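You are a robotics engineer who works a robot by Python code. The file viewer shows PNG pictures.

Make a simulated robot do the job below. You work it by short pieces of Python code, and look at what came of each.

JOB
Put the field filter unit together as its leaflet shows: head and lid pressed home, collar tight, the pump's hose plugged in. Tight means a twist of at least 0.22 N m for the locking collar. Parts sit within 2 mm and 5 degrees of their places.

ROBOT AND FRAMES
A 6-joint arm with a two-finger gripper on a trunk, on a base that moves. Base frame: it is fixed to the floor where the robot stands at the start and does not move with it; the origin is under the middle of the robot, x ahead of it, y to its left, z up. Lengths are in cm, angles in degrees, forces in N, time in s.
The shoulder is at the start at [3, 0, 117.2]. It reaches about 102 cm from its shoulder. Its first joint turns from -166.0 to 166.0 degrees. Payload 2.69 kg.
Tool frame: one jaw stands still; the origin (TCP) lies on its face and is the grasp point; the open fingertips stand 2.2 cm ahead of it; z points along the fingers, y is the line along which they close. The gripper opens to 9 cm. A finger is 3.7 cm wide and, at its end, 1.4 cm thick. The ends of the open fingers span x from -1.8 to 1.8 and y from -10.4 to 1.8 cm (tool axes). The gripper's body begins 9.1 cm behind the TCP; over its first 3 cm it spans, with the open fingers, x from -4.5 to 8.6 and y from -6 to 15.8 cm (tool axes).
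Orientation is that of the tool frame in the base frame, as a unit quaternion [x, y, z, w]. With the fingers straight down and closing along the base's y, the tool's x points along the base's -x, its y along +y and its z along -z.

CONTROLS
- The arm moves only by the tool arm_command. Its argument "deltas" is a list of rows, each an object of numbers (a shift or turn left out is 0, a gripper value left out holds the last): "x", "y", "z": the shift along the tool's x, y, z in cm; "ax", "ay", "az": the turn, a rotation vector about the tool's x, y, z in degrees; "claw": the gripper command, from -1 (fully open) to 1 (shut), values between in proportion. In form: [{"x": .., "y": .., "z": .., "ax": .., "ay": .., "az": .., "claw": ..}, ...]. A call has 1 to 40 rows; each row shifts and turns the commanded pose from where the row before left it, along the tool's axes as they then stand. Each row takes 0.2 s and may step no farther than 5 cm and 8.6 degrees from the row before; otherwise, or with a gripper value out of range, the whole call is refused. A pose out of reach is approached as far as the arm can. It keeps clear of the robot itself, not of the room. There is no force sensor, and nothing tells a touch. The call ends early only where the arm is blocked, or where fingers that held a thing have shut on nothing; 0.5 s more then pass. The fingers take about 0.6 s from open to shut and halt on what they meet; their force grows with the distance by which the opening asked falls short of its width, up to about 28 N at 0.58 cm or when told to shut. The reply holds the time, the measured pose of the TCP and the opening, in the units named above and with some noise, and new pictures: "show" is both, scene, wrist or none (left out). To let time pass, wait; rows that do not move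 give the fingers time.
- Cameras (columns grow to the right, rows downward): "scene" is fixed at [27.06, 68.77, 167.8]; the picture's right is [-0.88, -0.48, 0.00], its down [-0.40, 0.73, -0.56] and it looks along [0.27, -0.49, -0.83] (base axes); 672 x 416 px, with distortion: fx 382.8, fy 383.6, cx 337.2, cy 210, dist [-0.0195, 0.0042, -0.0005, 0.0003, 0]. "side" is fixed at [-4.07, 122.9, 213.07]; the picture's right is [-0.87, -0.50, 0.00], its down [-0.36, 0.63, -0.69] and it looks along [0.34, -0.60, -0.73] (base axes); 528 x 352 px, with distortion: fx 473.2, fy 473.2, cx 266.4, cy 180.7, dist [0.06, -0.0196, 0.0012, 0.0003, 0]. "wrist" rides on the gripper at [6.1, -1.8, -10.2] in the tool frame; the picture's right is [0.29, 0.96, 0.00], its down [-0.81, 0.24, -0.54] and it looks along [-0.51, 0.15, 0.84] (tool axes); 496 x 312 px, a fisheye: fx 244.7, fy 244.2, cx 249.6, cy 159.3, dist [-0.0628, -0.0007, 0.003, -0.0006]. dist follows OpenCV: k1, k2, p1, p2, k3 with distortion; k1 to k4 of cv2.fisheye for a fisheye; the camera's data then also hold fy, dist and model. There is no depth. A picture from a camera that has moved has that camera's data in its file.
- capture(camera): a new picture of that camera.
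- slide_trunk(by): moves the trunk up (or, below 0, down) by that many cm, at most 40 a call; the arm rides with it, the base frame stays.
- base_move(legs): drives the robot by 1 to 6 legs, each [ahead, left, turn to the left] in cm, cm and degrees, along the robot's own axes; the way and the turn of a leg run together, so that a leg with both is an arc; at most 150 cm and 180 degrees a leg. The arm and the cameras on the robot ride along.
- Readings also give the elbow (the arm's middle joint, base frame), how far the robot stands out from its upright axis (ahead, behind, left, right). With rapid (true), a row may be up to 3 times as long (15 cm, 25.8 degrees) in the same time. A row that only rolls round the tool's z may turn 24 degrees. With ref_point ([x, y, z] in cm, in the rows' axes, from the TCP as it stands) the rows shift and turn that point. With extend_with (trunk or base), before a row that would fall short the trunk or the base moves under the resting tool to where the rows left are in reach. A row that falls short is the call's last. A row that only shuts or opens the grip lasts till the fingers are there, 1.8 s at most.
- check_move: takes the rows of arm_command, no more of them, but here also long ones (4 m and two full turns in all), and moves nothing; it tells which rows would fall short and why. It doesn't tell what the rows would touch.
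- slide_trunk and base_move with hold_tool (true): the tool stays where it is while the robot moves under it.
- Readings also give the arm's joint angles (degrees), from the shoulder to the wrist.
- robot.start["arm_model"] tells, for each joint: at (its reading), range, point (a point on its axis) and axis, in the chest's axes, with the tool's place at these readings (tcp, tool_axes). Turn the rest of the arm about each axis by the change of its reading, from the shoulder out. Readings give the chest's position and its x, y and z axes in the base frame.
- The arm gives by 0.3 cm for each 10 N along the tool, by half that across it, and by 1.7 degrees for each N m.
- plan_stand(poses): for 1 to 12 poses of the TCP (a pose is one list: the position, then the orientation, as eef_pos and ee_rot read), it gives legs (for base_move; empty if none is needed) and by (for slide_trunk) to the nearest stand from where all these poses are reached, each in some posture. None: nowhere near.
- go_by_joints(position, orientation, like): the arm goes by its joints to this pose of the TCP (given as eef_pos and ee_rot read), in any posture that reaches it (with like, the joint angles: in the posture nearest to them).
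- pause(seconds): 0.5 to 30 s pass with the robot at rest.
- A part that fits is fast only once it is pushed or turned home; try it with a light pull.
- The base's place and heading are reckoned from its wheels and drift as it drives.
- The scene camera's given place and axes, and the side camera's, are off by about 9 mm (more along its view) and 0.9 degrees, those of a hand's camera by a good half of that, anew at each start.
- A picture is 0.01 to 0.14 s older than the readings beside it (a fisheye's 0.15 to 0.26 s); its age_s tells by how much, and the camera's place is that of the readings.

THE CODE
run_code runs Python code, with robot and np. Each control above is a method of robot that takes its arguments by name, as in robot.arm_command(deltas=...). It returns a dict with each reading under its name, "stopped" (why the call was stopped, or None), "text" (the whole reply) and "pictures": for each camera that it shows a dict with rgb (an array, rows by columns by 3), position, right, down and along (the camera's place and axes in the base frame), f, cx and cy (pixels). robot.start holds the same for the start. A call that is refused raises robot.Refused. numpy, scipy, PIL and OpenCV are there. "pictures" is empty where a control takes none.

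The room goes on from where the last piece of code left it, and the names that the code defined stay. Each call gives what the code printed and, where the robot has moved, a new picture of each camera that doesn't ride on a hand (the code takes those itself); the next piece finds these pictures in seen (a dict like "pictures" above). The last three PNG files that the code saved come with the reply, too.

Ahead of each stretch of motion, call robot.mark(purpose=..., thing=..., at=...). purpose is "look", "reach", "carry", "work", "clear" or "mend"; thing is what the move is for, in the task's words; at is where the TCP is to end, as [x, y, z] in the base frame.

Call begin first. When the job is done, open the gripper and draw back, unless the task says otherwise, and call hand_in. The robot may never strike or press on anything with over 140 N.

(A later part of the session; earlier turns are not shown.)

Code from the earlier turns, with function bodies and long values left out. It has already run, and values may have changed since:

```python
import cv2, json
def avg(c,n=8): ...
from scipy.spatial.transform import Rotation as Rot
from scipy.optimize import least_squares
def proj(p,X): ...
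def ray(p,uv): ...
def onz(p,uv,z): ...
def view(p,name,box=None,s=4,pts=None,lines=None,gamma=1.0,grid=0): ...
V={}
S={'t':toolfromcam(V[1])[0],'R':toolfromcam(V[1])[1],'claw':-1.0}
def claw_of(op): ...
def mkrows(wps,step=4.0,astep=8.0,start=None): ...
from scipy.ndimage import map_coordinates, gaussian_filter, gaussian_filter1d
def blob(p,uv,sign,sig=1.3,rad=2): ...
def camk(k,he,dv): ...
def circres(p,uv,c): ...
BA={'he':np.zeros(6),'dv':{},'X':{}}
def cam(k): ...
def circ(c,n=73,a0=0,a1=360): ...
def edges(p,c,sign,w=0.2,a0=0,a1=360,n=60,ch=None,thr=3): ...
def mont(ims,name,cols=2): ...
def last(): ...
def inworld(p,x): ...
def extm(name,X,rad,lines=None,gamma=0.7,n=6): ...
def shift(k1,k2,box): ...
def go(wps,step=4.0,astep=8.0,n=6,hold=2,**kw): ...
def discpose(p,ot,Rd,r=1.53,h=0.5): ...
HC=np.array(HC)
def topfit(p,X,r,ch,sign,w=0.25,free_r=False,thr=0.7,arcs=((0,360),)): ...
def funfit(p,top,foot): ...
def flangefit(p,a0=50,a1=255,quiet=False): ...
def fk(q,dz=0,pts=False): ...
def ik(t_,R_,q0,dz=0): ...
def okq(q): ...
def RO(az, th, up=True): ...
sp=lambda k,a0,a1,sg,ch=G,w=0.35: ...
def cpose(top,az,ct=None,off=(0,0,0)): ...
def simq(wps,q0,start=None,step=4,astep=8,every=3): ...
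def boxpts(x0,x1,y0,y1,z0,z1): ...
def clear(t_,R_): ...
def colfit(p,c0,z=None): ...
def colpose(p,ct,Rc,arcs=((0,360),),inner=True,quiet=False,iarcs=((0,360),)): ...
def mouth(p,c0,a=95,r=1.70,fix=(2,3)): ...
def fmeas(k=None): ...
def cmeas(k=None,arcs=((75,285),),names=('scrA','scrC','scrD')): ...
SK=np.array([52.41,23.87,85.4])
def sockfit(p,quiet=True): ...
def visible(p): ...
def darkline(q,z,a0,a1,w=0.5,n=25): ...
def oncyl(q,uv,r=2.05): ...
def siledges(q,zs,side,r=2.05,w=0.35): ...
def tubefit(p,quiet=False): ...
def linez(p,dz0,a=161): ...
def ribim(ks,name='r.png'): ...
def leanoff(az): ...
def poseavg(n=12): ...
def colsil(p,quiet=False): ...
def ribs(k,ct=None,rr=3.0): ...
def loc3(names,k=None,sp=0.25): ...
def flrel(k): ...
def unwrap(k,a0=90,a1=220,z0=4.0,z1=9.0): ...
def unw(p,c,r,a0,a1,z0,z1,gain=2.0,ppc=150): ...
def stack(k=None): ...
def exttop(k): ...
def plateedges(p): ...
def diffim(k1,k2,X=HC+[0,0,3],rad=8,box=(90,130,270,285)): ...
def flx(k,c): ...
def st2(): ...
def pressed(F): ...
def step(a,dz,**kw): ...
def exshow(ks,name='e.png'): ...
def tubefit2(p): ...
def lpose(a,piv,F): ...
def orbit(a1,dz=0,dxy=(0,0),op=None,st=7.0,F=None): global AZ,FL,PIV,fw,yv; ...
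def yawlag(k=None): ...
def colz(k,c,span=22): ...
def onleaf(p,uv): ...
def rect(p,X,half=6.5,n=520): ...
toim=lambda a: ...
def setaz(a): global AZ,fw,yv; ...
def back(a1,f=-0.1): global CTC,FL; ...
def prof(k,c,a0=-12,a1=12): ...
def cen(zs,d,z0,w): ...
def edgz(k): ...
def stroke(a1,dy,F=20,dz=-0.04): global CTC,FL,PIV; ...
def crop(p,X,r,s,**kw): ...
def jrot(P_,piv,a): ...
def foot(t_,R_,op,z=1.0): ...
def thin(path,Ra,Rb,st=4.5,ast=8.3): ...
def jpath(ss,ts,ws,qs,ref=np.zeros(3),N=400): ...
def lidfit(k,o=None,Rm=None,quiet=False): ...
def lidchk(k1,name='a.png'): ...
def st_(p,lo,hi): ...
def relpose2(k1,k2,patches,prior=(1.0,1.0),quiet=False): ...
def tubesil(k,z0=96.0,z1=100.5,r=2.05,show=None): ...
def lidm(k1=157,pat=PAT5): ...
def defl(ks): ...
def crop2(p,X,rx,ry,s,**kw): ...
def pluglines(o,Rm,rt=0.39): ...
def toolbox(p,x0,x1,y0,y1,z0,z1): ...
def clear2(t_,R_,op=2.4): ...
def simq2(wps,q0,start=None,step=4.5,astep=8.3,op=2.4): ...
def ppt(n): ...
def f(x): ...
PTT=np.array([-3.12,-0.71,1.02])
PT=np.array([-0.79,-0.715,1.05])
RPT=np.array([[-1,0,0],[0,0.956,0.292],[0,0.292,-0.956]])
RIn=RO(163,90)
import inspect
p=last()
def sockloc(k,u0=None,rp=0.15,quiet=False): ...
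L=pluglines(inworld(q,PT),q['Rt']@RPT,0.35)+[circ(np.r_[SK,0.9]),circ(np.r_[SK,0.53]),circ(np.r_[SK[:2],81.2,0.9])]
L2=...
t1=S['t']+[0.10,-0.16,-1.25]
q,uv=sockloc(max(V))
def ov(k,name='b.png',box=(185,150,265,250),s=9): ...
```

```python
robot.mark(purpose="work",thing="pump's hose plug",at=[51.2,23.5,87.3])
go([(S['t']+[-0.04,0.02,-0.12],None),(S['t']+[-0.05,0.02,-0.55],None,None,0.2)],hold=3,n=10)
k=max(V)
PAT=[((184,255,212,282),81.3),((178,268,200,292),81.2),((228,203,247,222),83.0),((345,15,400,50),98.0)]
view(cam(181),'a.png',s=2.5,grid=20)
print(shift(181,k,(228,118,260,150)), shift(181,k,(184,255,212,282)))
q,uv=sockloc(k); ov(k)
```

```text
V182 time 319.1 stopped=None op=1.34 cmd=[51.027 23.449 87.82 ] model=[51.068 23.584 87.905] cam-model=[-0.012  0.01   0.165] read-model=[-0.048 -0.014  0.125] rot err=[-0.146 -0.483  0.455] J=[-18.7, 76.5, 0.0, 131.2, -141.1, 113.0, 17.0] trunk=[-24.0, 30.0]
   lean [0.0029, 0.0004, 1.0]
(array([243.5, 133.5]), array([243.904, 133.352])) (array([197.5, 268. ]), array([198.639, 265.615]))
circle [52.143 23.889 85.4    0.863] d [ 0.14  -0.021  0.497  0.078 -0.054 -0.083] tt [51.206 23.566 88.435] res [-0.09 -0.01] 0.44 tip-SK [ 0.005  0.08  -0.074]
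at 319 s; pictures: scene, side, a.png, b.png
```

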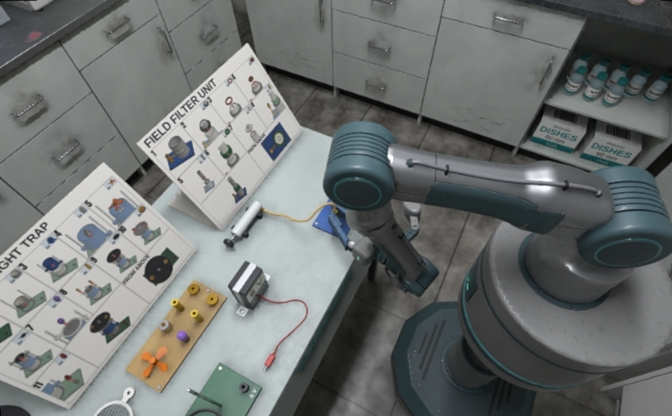

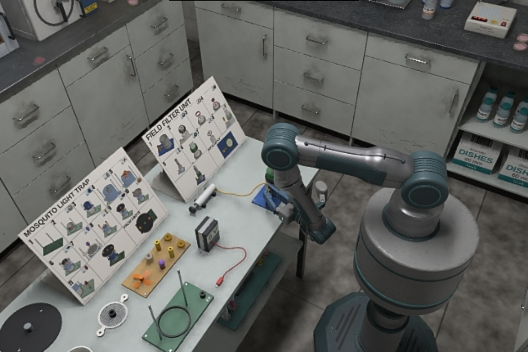

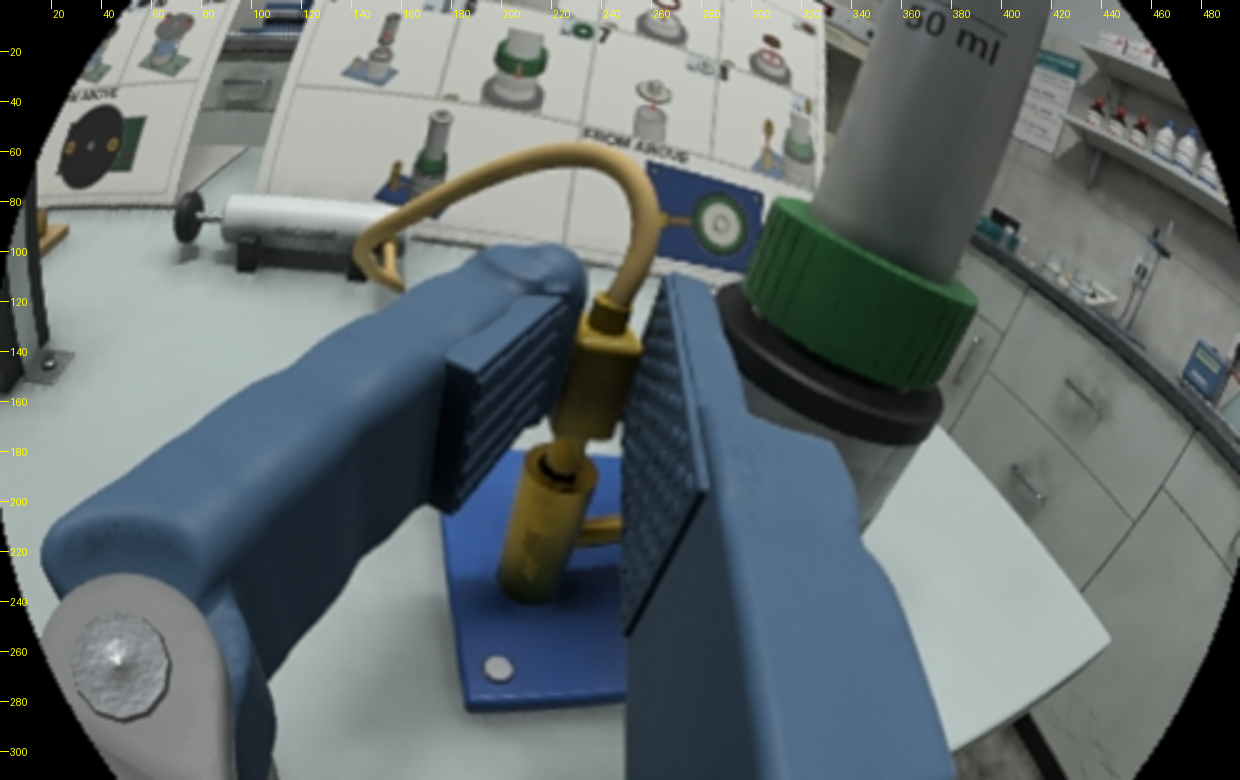

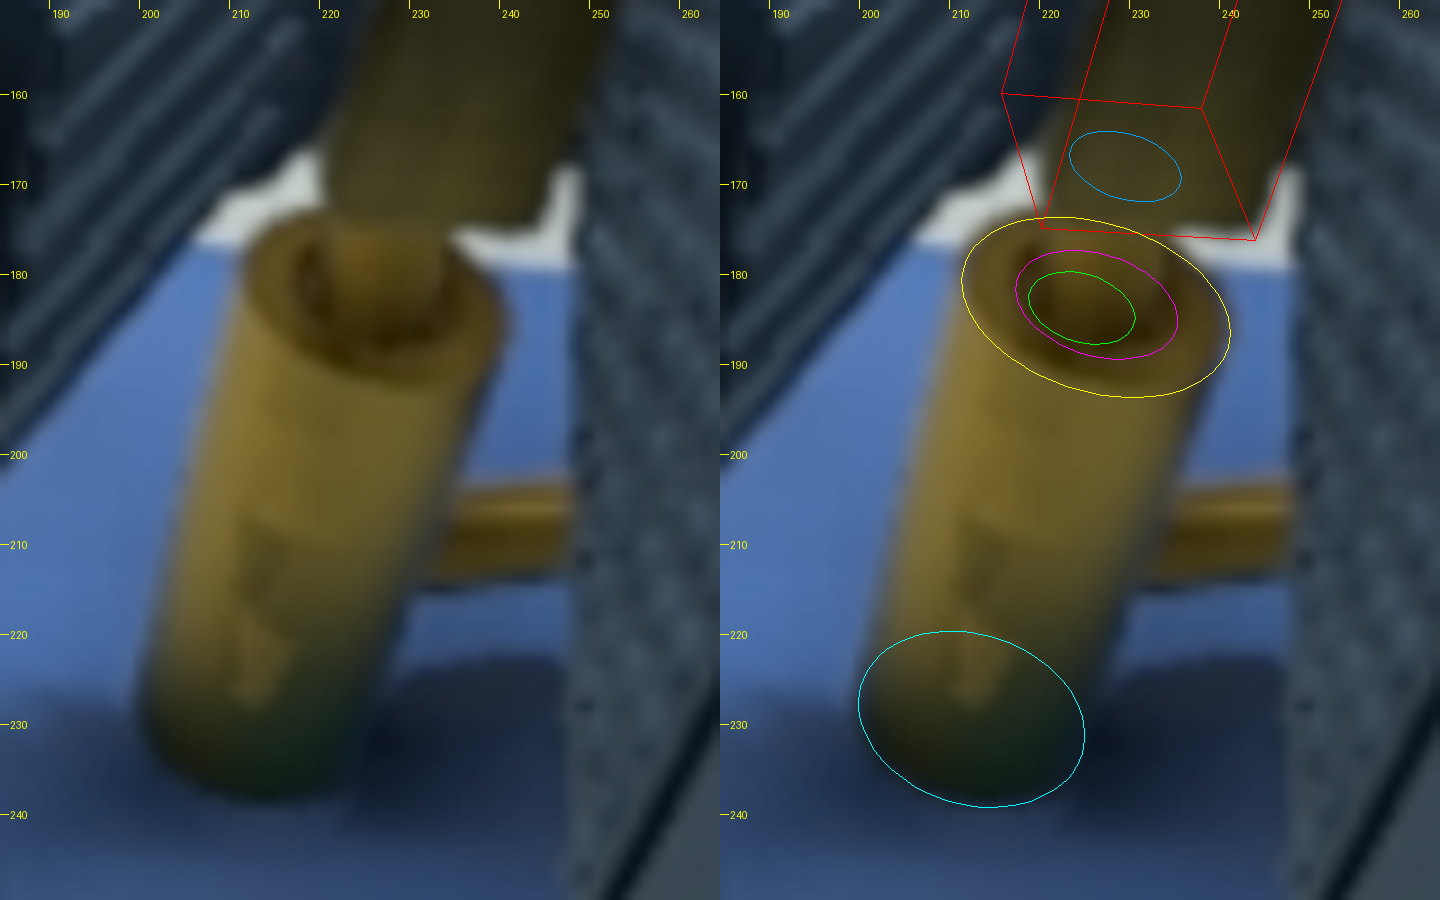

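```python
p1=cam(181)
for u in [(207,30),(300,50)]: print(np.linalg.norm(onleaf(p1,np.array(u,float))-p1['position']))
print(np.linalg.norm(onz(p1,np.array([98,107.]),80.3)-p1['position']))
```

```text
43.478049538094034
49.975339377879884
34.54182993866551
at 319 s; pictures: none, as the robot has not moved
```

```python
p1=cam(181)
def rng(p,u,r): return p['position']+r*(lambda v:v/np.linalg.norm(v))(ray(p,np.array(u,float))[0])
def oncyl(p,u,c,r):
    v=ray(p,np.array(u,float))[0]; o=p['position']; a=v[:2]@v[:2]; b=2*v[:2]@(o[:2]-c[:2]); cc=((o[:2]-c[:2])**2).sum()-r*r; D=max(b*b-4*a*cc,0); return o+v*(-b-np.sqrt(D))/(2*a)
FT=[(BA['X']['scrD'],9),(onz(p1,np.array([187.5,282.]),81.0),7),(onz(p1,np.array([21,146.]),80.6),9),
    (onleaf(p1,np.array([207,30.])),16),(onleaf(p1,np.array([286,88.])),13),(onleaf(p1,np.array([168,68.])),10),(onleaf(p1,np.array([308,26.])),12),
    (rng(p1,(75,86),34),11),(rng(p1,(432,160),170),10),(rng(p1,(455,52),230),18),(rng(p1,(410,195),170),10),(rng(p1,(98,37),200),9),(rng(p1,(38,56),48),14),
    (oncyl(p1,(388,120),HC,3.0),7),(oncyl(p1,(311,81),HC,3.0),6),(oncyl(p1,(372,168),HC,3.5),8),(oncyl(p1,(211,238),SK,0.9),8)]
def relpose3(k1,k2,F=None,quiet=False):
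    F=F or FT; p1=cam(k1); g1=gaussian_filter(V[k1]['rgb'].mean(2),0.7); g2=gaussian_filter(V[k2]['rgb'].mean(2),0.7); d=BA['dv'].get(k2,BA['dv'].get(k1,np.zeros(6))*[1,1,1,0,0,0]).copy()
    for it in range(3):
        p2=camk(k2,BA['he'],d); D=[]
        for j,(X,h) in enumerate(F):
            u=np.round(proj(p1,X)[0]).astype(int); r=np.linalg.norm(X-p1['position']); m=6
            if u[0]-h<0 or u[1]-h<0 or u[0]+h>494 or u[1]+h>310: continue
            X_,Y_=np.meshgrid(np.arange(u[0]-h-m,u[0]+h+m+1),np.arange(u[1]-h-m,u[1]+h+m+1))
            def W3(uv):
                if X[2]<81.5: return np.atleast_2d(onz(p1,uv,X[2]))
                v=ray(p1,uv); return p1['position']+r*v/np.linalg.norm(v,axis=1)[:,None]
            uv=proj(p2,W3(np.c_[X_.ravel(),Y_.ravel()].astype(float)))
            b=map_coordinates(g2,[uv[:,1],uv[:,0]],order=3,mode='nearest').reshape(X_.shape).astype(np.float32); a=g1[u[1]-h:u[1]+h+1,u[0]-h:u[0]+h+1].astype(np.float32)
            l=cv2.minMaxLoc(cv2.matchTemplate(b,a,cv2.TM_CCOEFF_NORMED))[3]; Wm=np.float32([[1,0,l[0]],[0,1,l[1]]])
            try: cc,Wm=cv2.findTransformECC(a,b,Wm,cv2.MOTION_TRANSLATION,(3,100,1e-6),None,1)
            except Exception: continue
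            gy,gx=np.gradient(a); H=np.array([[(gx*gx).sum(),(gx*gy).sum()],[(gx*gy).sum(),(gy*gy).sum()]]); w_,U=np.linalg.eigh(H); Lw=np.diag(np.sqrt(w_/w_.max()))@U.T
            D.append((W3(u.astype(float))[0],proj(p2,W3(u+Wm[:,2]-m)[0])[0],Lw,cc,j))
        def f(d_):
            p=camk(k2,BA['he'],d_); return np.r_[np.concatenate([Lw@(proj(p,X)[0]-v) for X,v,Lw,cc,j in D]),0.05*d_]
        s=least_squares(f,d,loss='soft_l1',f_scale=0.1); d=s.x
    BA['dv'][k2]=d; p2=cam(k2)
    if not quiet: print(k1,k2,'tip moved',inworld(p2,PTT)-inworld(p1,PTT),'cmd',V[k2]['tc']-V[k1]['tc'],'drot',Rot.from_matrix(p2['Rt']@p1['Rt'].T).as_rotvec(degrees=True),'res',np.abs(s.fun[:-6]).mean().round(3),np.abs(s.fun[:-6]).max().round(2),'n',len(D),'tip-SK',inworld(p2,PTT)-SK)
    return p2
relpose3(181,182); 
d180=BA['dv'][180].copy(); relpose3(181,180);
for b in [(232,112,256,146),(234,165,247,176)]: 
    a_,b_=shift(181,182,b); print(b_-a_)
ov(182)
```

```text
181 182 tip moved [ 0.001  0.03  -0.323] cmd [-0.05  0.02 -0.55] drot [-0.136 -0.086 -0.096] res 0.164 1.46 n 17 tip-SK [ 0.062  0.042 -0.186]
181 180 tip moved [-0.082  0.189  1.242] cmd [-0.1   0.16  1.25] drot [-0.109 -0.239  0.067] res 0.46 4.39 n 17 tip-SK [-0.021  0.201  1.379]
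[ 0.627 -0.098]
[ 0.422 -0.852]
at 319 s; pictures: b.png
```

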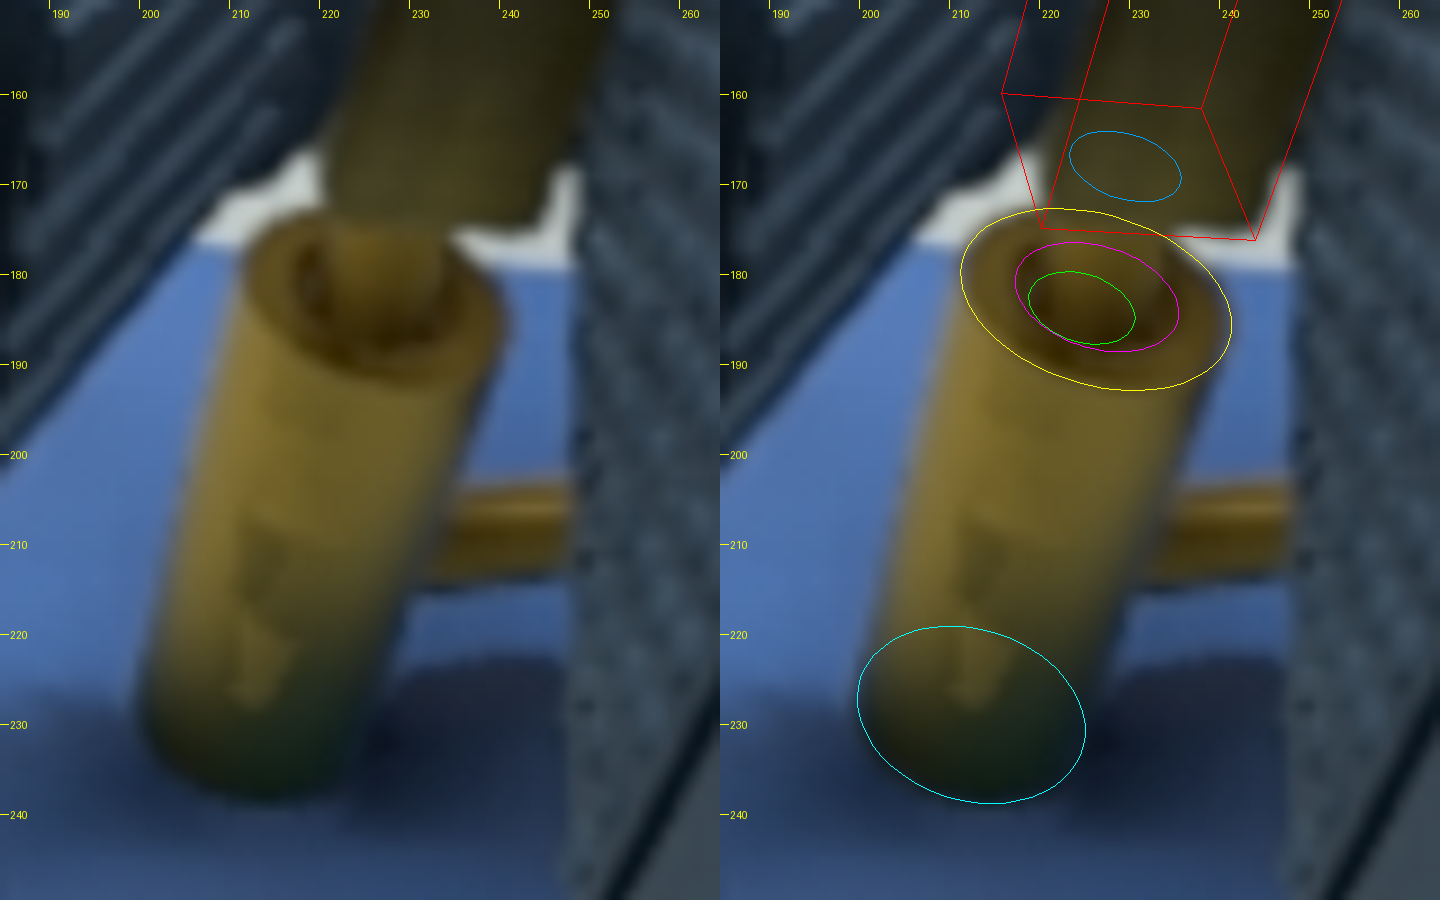

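```python
def dplug(k1,k2,name='b.png',box=(200,95,275,205),s=6.5):
    q=cam(k2); q['rgb']=128+3*(V[k2]['rgb']-V[k1]['rgb'])
    mont([view(cam(k1),None,box=box,s=s,grid=10,gamma=0.6),view(cam(k2),None,box=box,s=s,grid=10,gamma=0.6),view(q,None,box=box,s=s)],name)
    for n,b in [('boot',(234,112,254,126)),('top',(231,128,256,143)),('corner',(239,166,247,178)),('mfinger',(195,95,232,125)),('ffinger',(262,108,285,130))]:
        try: a_,b_=shift(k1,k2,b); print(n,(b_-a_).round(2))
        except Exception as e: print(n,'fail')
dplug(181,182)
for k in (180,181,182):
    r=V[k]['r']; print(k,r['chest axes'],r['chest position'] if 'chest position' in r else '',r['joint angles'])
print(V[182]['r'].keys())
```

```text
boot [ 0.68 -0.11]
top [ 0.46 -0.27]
corner [ 0.1 -0.1]
mfinger [ 0.72 -0.01]
ffinger [ 0.32 -0.37]
180 [[1.0, 0.0004, -0.0031], [-0.0004, 1.0, -0.0008], [0.0031, 0.0008, 1.0]] [0.24, 21.81, 117.15] [-19.0, 73.9, 0.0, 133.6, -141.1, 112.6, 17.0]
181 [[1.0, 0.0003, -0.0031], [-0.0003, 1.0, -0.0008], [0.0031, 0.0008, 1.0]] [0.25, 21.81, 117.15] [-18.5, 75.8, 0.0, 131.9, -141.6, 112.9, 16.9]
182 [[1.0, 0.0003, -0.0029], [-0.0003, 1.0, -0.0004], [0.0029, 0.0004, 1.0]] [0.23, 21.76, 117.15] [-18.7, 76.5, 0.0, 131.2, -141.1, 113.0, 17.0]
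dict_keys(['stopped', 'text', 'time_s', 'eef_pos', 'ee_rot', 'opening', 'joint angles', 'elbow', "joints allow a turn about the tool's z of", 'trunk travel left (down, up)', 'robot x, y, heading', 'stands out', 'chest position', 'chest axes', 'pictures'])
at 319 s; pictures: b.png
```

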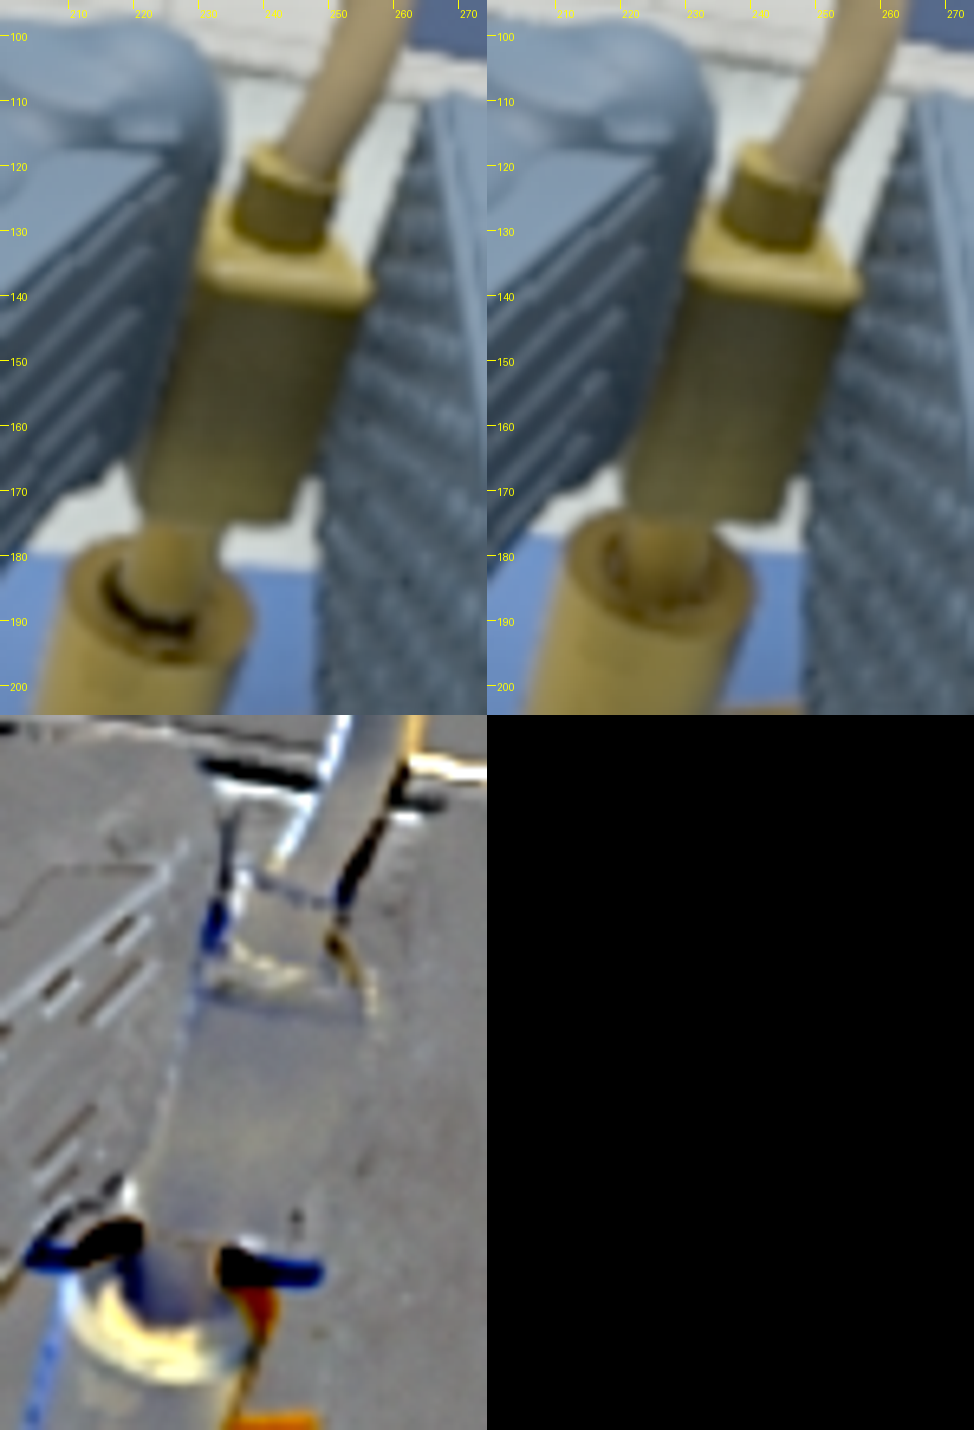

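```python
go([(S['t']+[0.09,-0.08,0.0],None),(S['t']+[0.09,-0.08,-0.12],None)],hold=3,n=10)
k=max(V); relpose3(181,k); ov(k,'a.png'); dplug(181,k,s=4.5)
```

```text
V183 time 320.1 stopped=None op=1.34 cmd=[51.117 23.369 87.7  ] model=[51.132 23.539 87.799] cam-model=[0.013 0.198 0.136] read-model=[-0.102  0.001  0.191] rot err=[ 0.172 -0.429  0.634] J=[-18.4, 76.5, 0.0, 131.3, -141.8, 113.0, 17.0] trunk=[-24.0, 30.0]
   lean [0.0026, 0.0008, 1.0]
181 183 tip moved [ 0.001  0.025 -0.394] cmd [ 0.04 -0.06 -0.67] drot [0.091 0.024 0.107] res 0.184 1.62 n 17 tip-SK [ 0.063  0.037 -0.258]
boot [ 0.67 -0.47]
top [ 0.45 -0.24]
corner [ 0.14 -0.23]
mfinger [ 0.83 -0.29]
ffinger [ 0.4  -0.89]
at 320 s; pictures: scene, side, a.png, b.png
```

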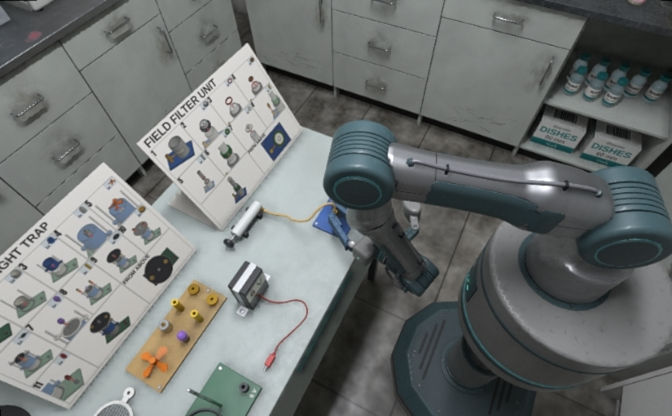

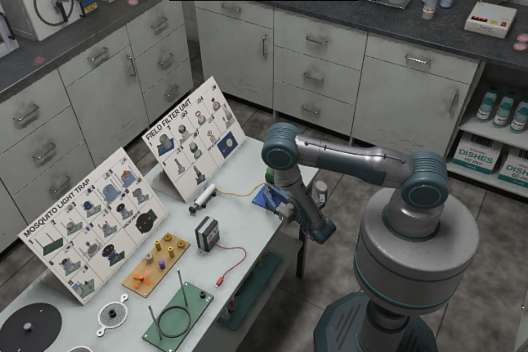

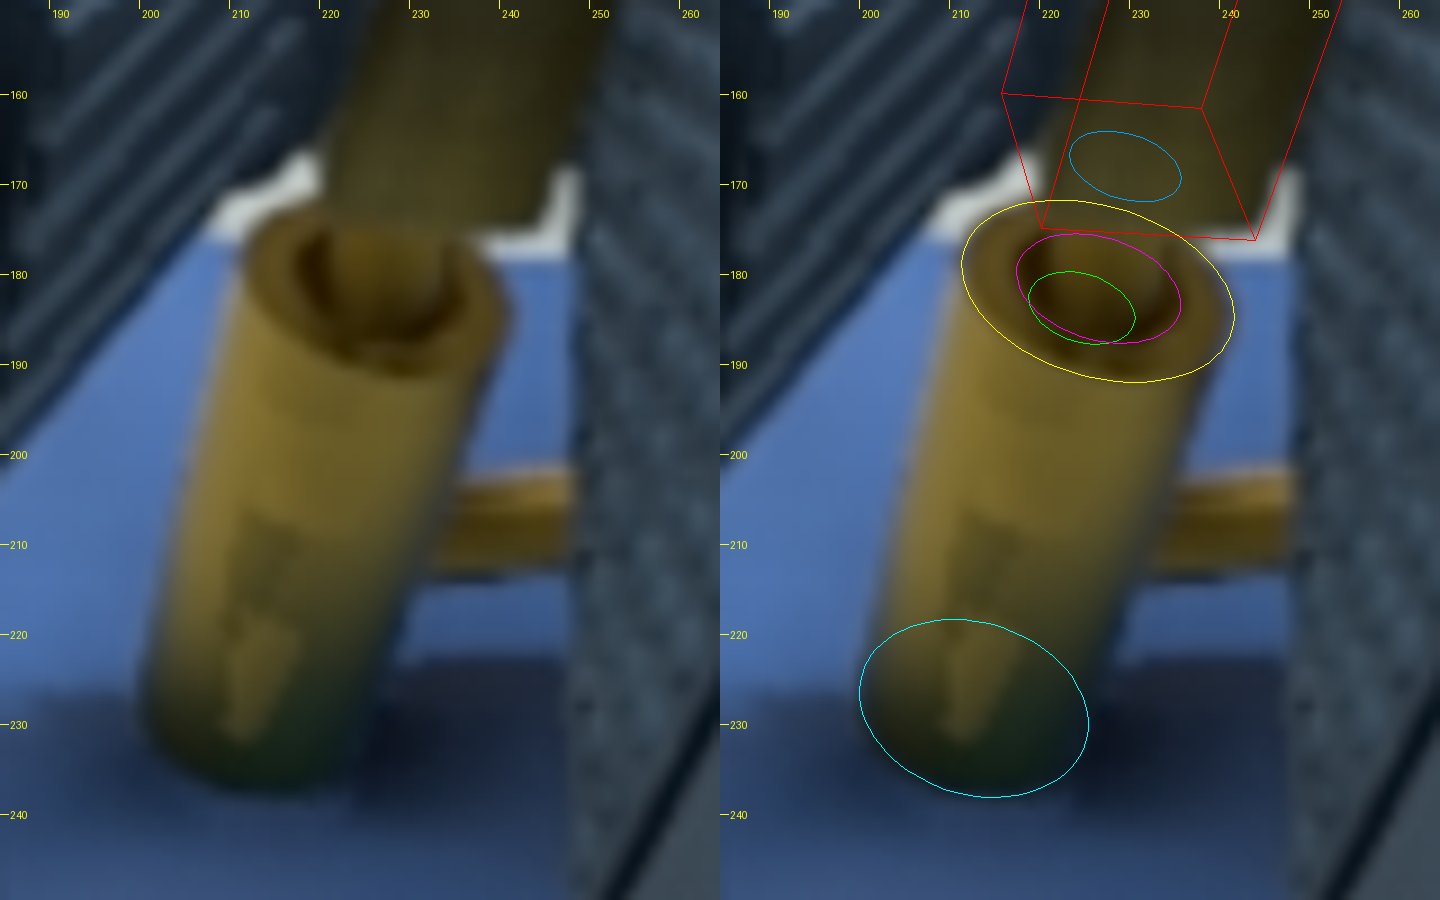

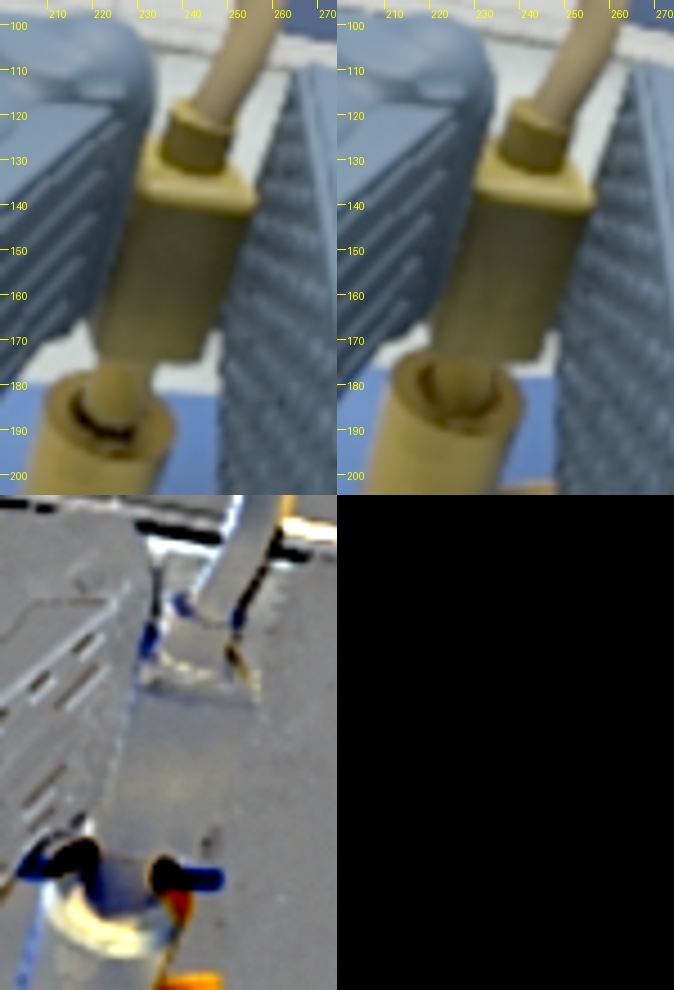

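```python
go([(S['t']+[0.01,0,-0.4],None,None,0.14)],hold=3,n=10)
k=max(V); relpose3(183,k); ov(k,'a.png'); dplug(183,k,s=4.5)
```

```text
V184 time 321.4 stopped=None op=1.34 cmd=[51.127 23.369 87.3  ] model=[51.107 23.548 87.42 ] cam-model=[-0.04   0.047  0.181] read-model=[-0.087 -0.068 -0.06 ] rot err=[ 0.    -0.562  0.732] J=[-18.4, 77.1, 0.0, 130.8, -141.7, 113.2, 17.1] trunk=[-24.0, 30.0]
   lean [0.0022, 0.0009, 1.0]
183 184 tip moved [-0.037  0.021 -0.24 ] cmd [ 0.01  0.   -0.4 ] drot [ 0.026 -0.04  -0.007] res 0.141 1.37 n 17 tip-SK [ 0.025  0.057 -0.497]
boot [ 0.09 -0.2 ]
top [ 0.02 -0.  ]
corner [-9.22 -9.98]
mfinger [ 0.58 -0.65]
ffinger [ 0.66 -1.36]
at 321 s; pictures: scene, side, a.png, b.png
```

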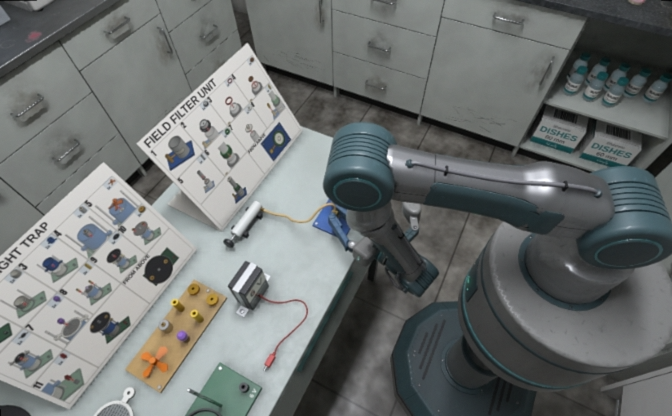

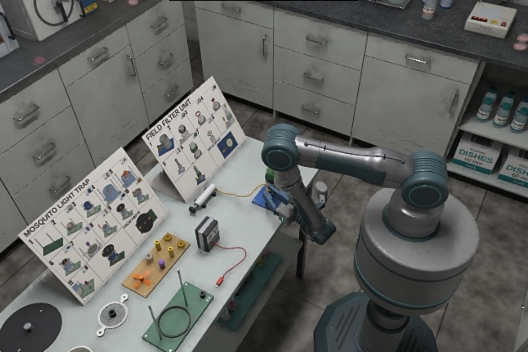

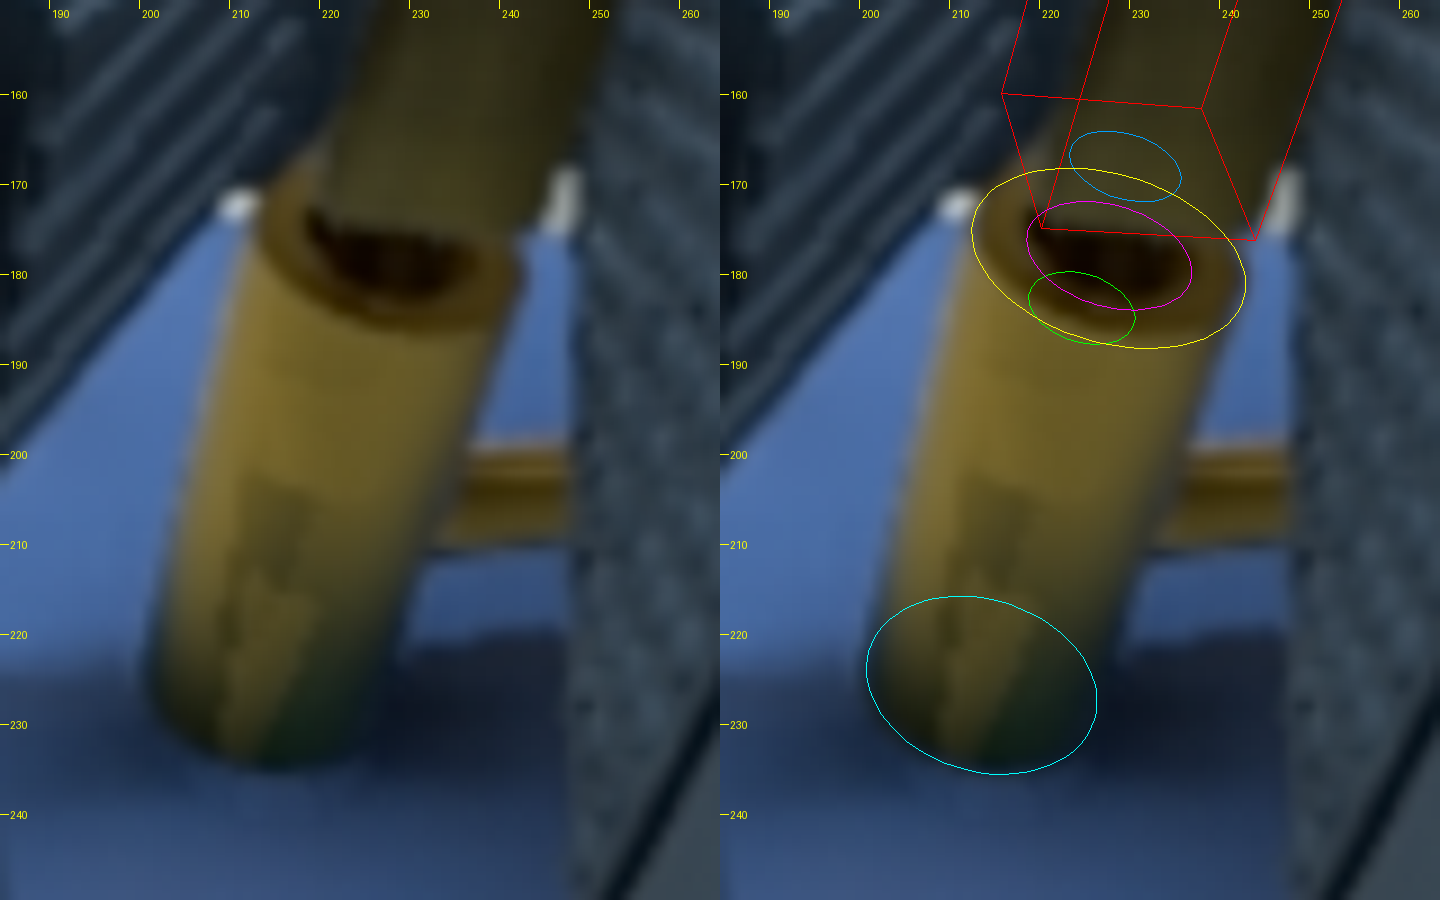

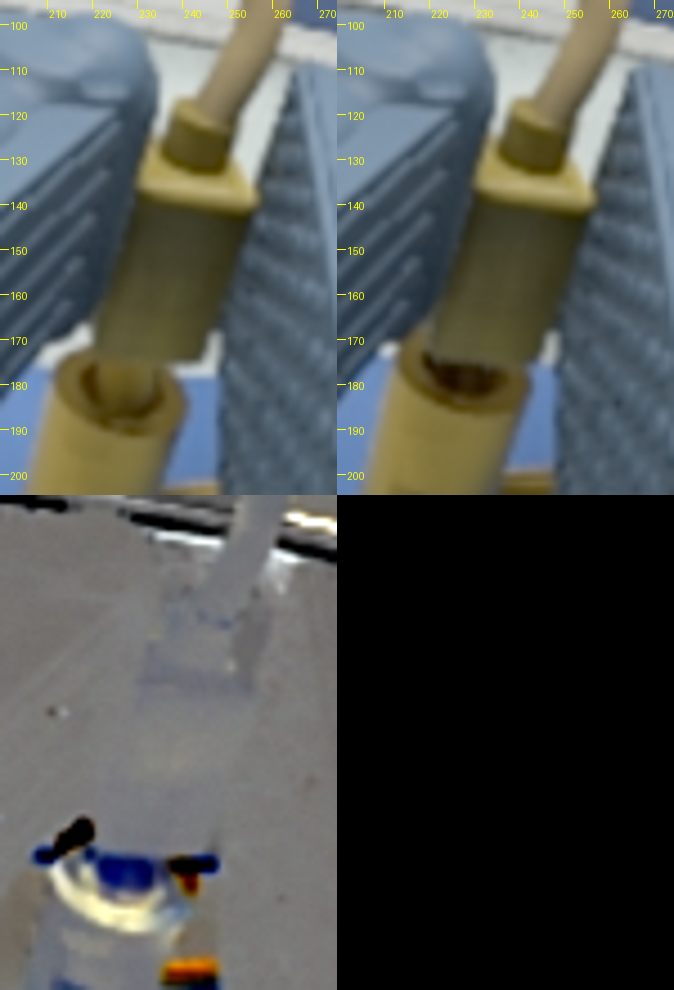

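```python
go([(S['t']+[0.02,0.01,-0.9],None,None,0.19)],hold=4,n=10)
k=max(V); relpose3(184,k); ov(k,'a.png',box=(190,135,270,235)); dplug(184,k,s=4.5)
```

```text
V185 time 323.3 stopped=None op=1.34 cmd=[51.147 23.379 86.4  ] model=[51.05  23.566 86.566] cam-model=[-0.037  0.017  0.469] read-model=[-0.08  -0.026  0.284] rot err=[-0.003 -1.072  0.902] J=[-18.2, 78.4, 0.0, 129.6, -141.9, 113.7, 17.2] trunk=[-24.0, 30.0]
   lean [0.0013, 0.001, 1.0]
184 185 tip moved [-0.032  0.019 -0.553] cmd [ 0.02  0.01 -0.9 ] drot [-0.022 -0.287  0.1  ] res 0.285 3.14 n 17 tip-SK [-0.007  0.077 -1.051]
boot [ 0.5  -2.38]
top [ 0.89 -2.52]
corner [-0.4   4.15]
mfinger [ 0.86 -1.54]
ffinger [-0.28  1.35]
at 323 s; pictures: scene, side, a.png, b.png
```

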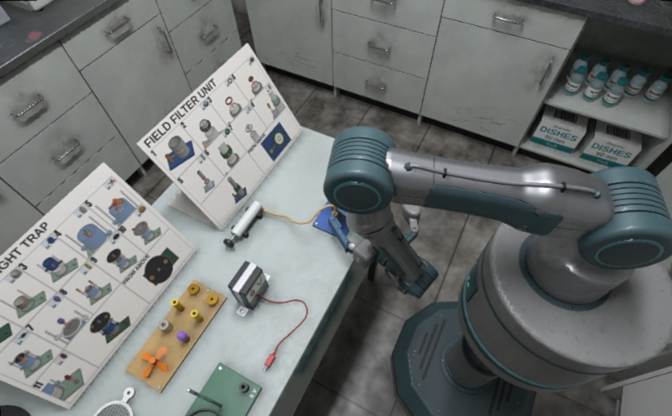

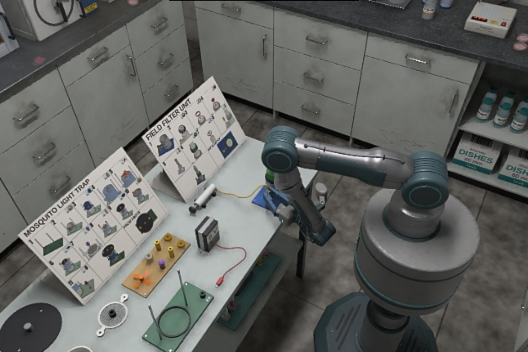

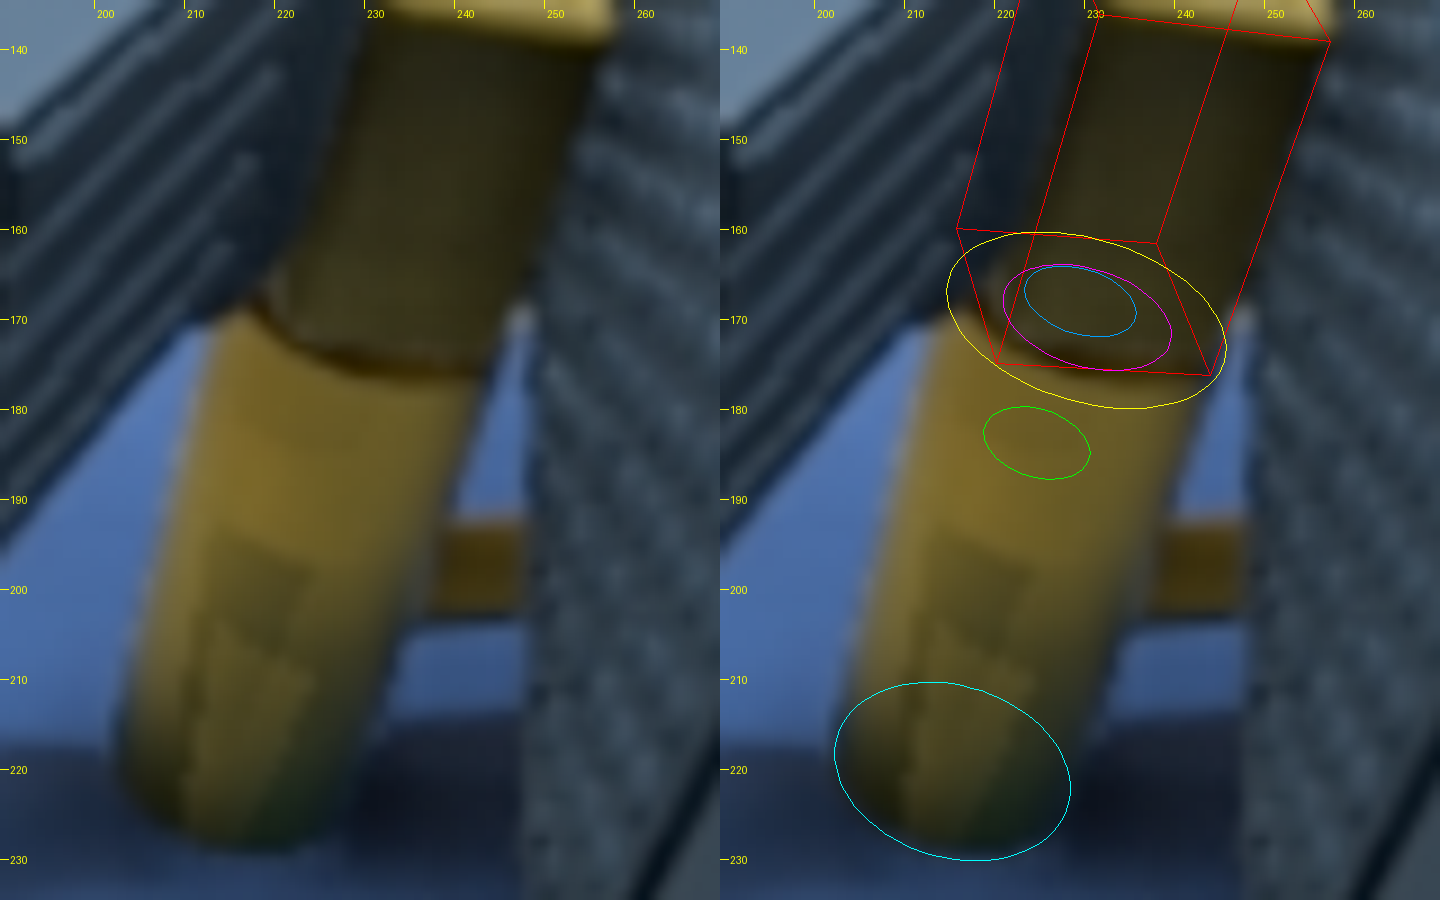

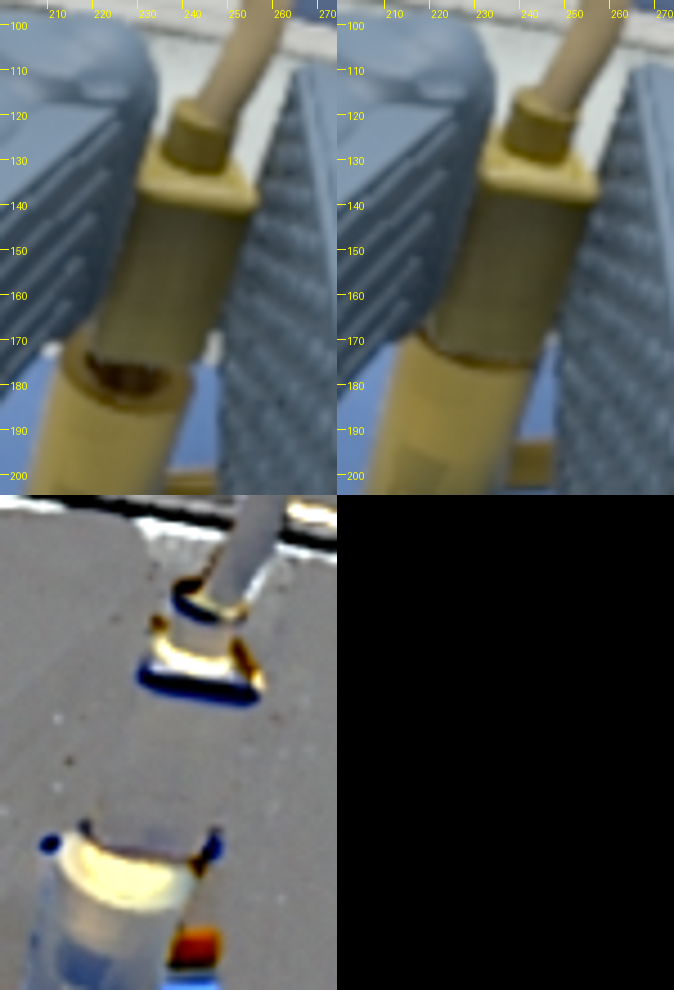

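```python
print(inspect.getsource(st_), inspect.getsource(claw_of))
V[185]['rgb']=avg('wrist',24)['rgb']
q=cam(185)
q2=dict(q); q2['rgb']=np.clip(q['rgb']*2.6,0,255)
q3=dict(q); g=q['rgb'][...,0]; q3['rgb']=np.repeat(np.clip((g-15)*3,0,255)[...,None],3,2)
mont([view(q2,None,box=(205,150,255,190),s=14,grid=5),view(q3,None,box=(205,150,255,190),s=14,grid=5)],'a.png')
print(q['rgb'][168:182,222:246:2,0].round().astype(int)); print(q['rgb'][168:182,222:246:2,2].round().astype(int))
extm('m.png',SK+[0,0,1],6,n=12)
```

```text
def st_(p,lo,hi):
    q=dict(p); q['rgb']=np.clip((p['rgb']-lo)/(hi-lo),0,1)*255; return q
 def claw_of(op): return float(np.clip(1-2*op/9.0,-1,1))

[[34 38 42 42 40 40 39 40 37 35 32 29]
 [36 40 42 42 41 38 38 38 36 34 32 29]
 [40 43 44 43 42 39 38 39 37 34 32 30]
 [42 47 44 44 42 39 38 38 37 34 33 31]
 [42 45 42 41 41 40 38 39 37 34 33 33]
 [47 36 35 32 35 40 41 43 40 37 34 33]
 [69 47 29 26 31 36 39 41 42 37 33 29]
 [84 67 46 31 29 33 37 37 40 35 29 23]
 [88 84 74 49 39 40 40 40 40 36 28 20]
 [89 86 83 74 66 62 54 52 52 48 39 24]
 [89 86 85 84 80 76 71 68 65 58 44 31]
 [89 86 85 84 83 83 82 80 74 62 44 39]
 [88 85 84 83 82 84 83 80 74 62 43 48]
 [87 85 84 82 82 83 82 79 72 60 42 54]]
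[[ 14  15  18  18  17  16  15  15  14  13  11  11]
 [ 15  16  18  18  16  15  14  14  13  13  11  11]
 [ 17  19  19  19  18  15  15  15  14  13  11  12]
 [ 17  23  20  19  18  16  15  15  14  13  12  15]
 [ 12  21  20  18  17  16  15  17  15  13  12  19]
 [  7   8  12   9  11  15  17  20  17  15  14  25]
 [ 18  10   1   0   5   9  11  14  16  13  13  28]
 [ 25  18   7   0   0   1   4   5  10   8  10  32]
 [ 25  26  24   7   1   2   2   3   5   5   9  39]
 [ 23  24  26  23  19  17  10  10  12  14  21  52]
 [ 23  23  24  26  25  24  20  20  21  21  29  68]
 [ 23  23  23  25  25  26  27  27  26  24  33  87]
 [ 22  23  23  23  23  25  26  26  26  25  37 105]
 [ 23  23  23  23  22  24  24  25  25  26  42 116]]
at 323 s; pictures: a.png, m.png
```

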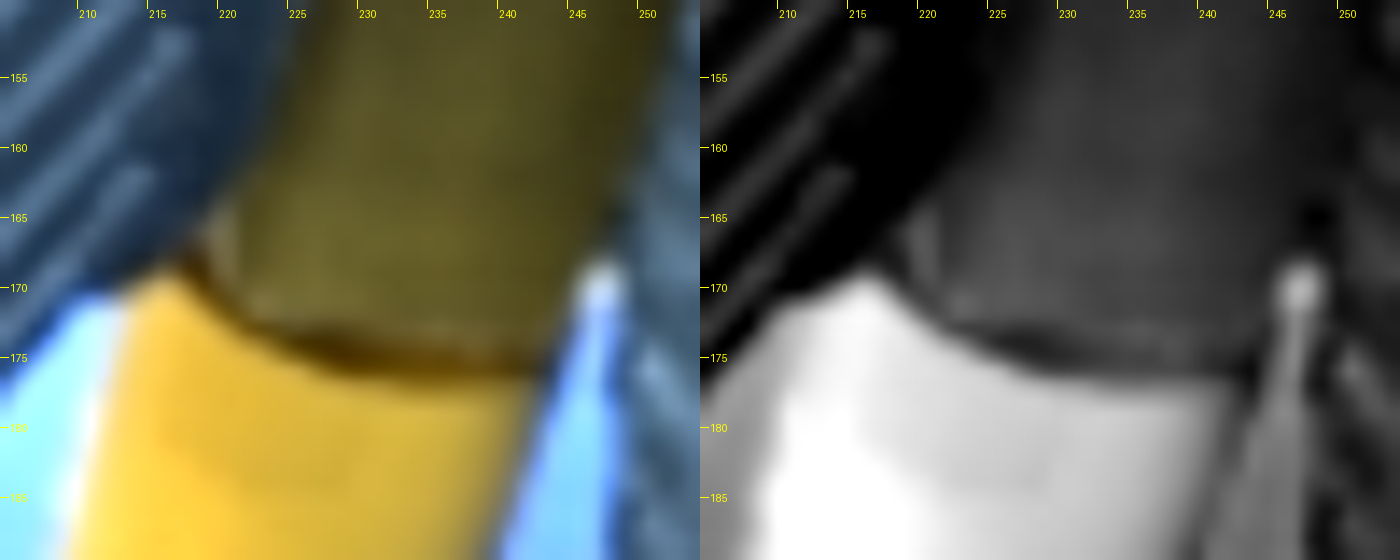

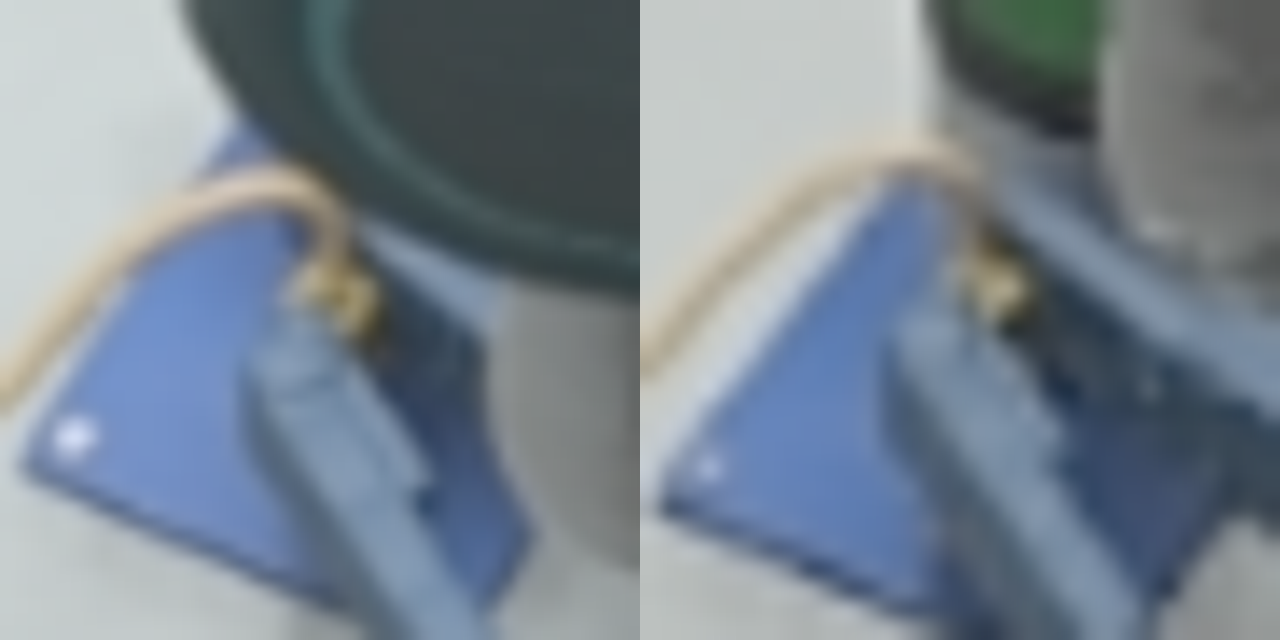

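```python
for k in (181,185):
    view(cam(k),f'k{k}.png',s=2.5,pts=[X for X,h in FT],lines=[circ(np.r_[HC[:2],92.19,3.0]),circ(np.r_[HC[:2],89.82,3.0]),circ(np.r_[SK,0.88])])
```

```text
at 323 s; pictures: k181.png, k185.png
```

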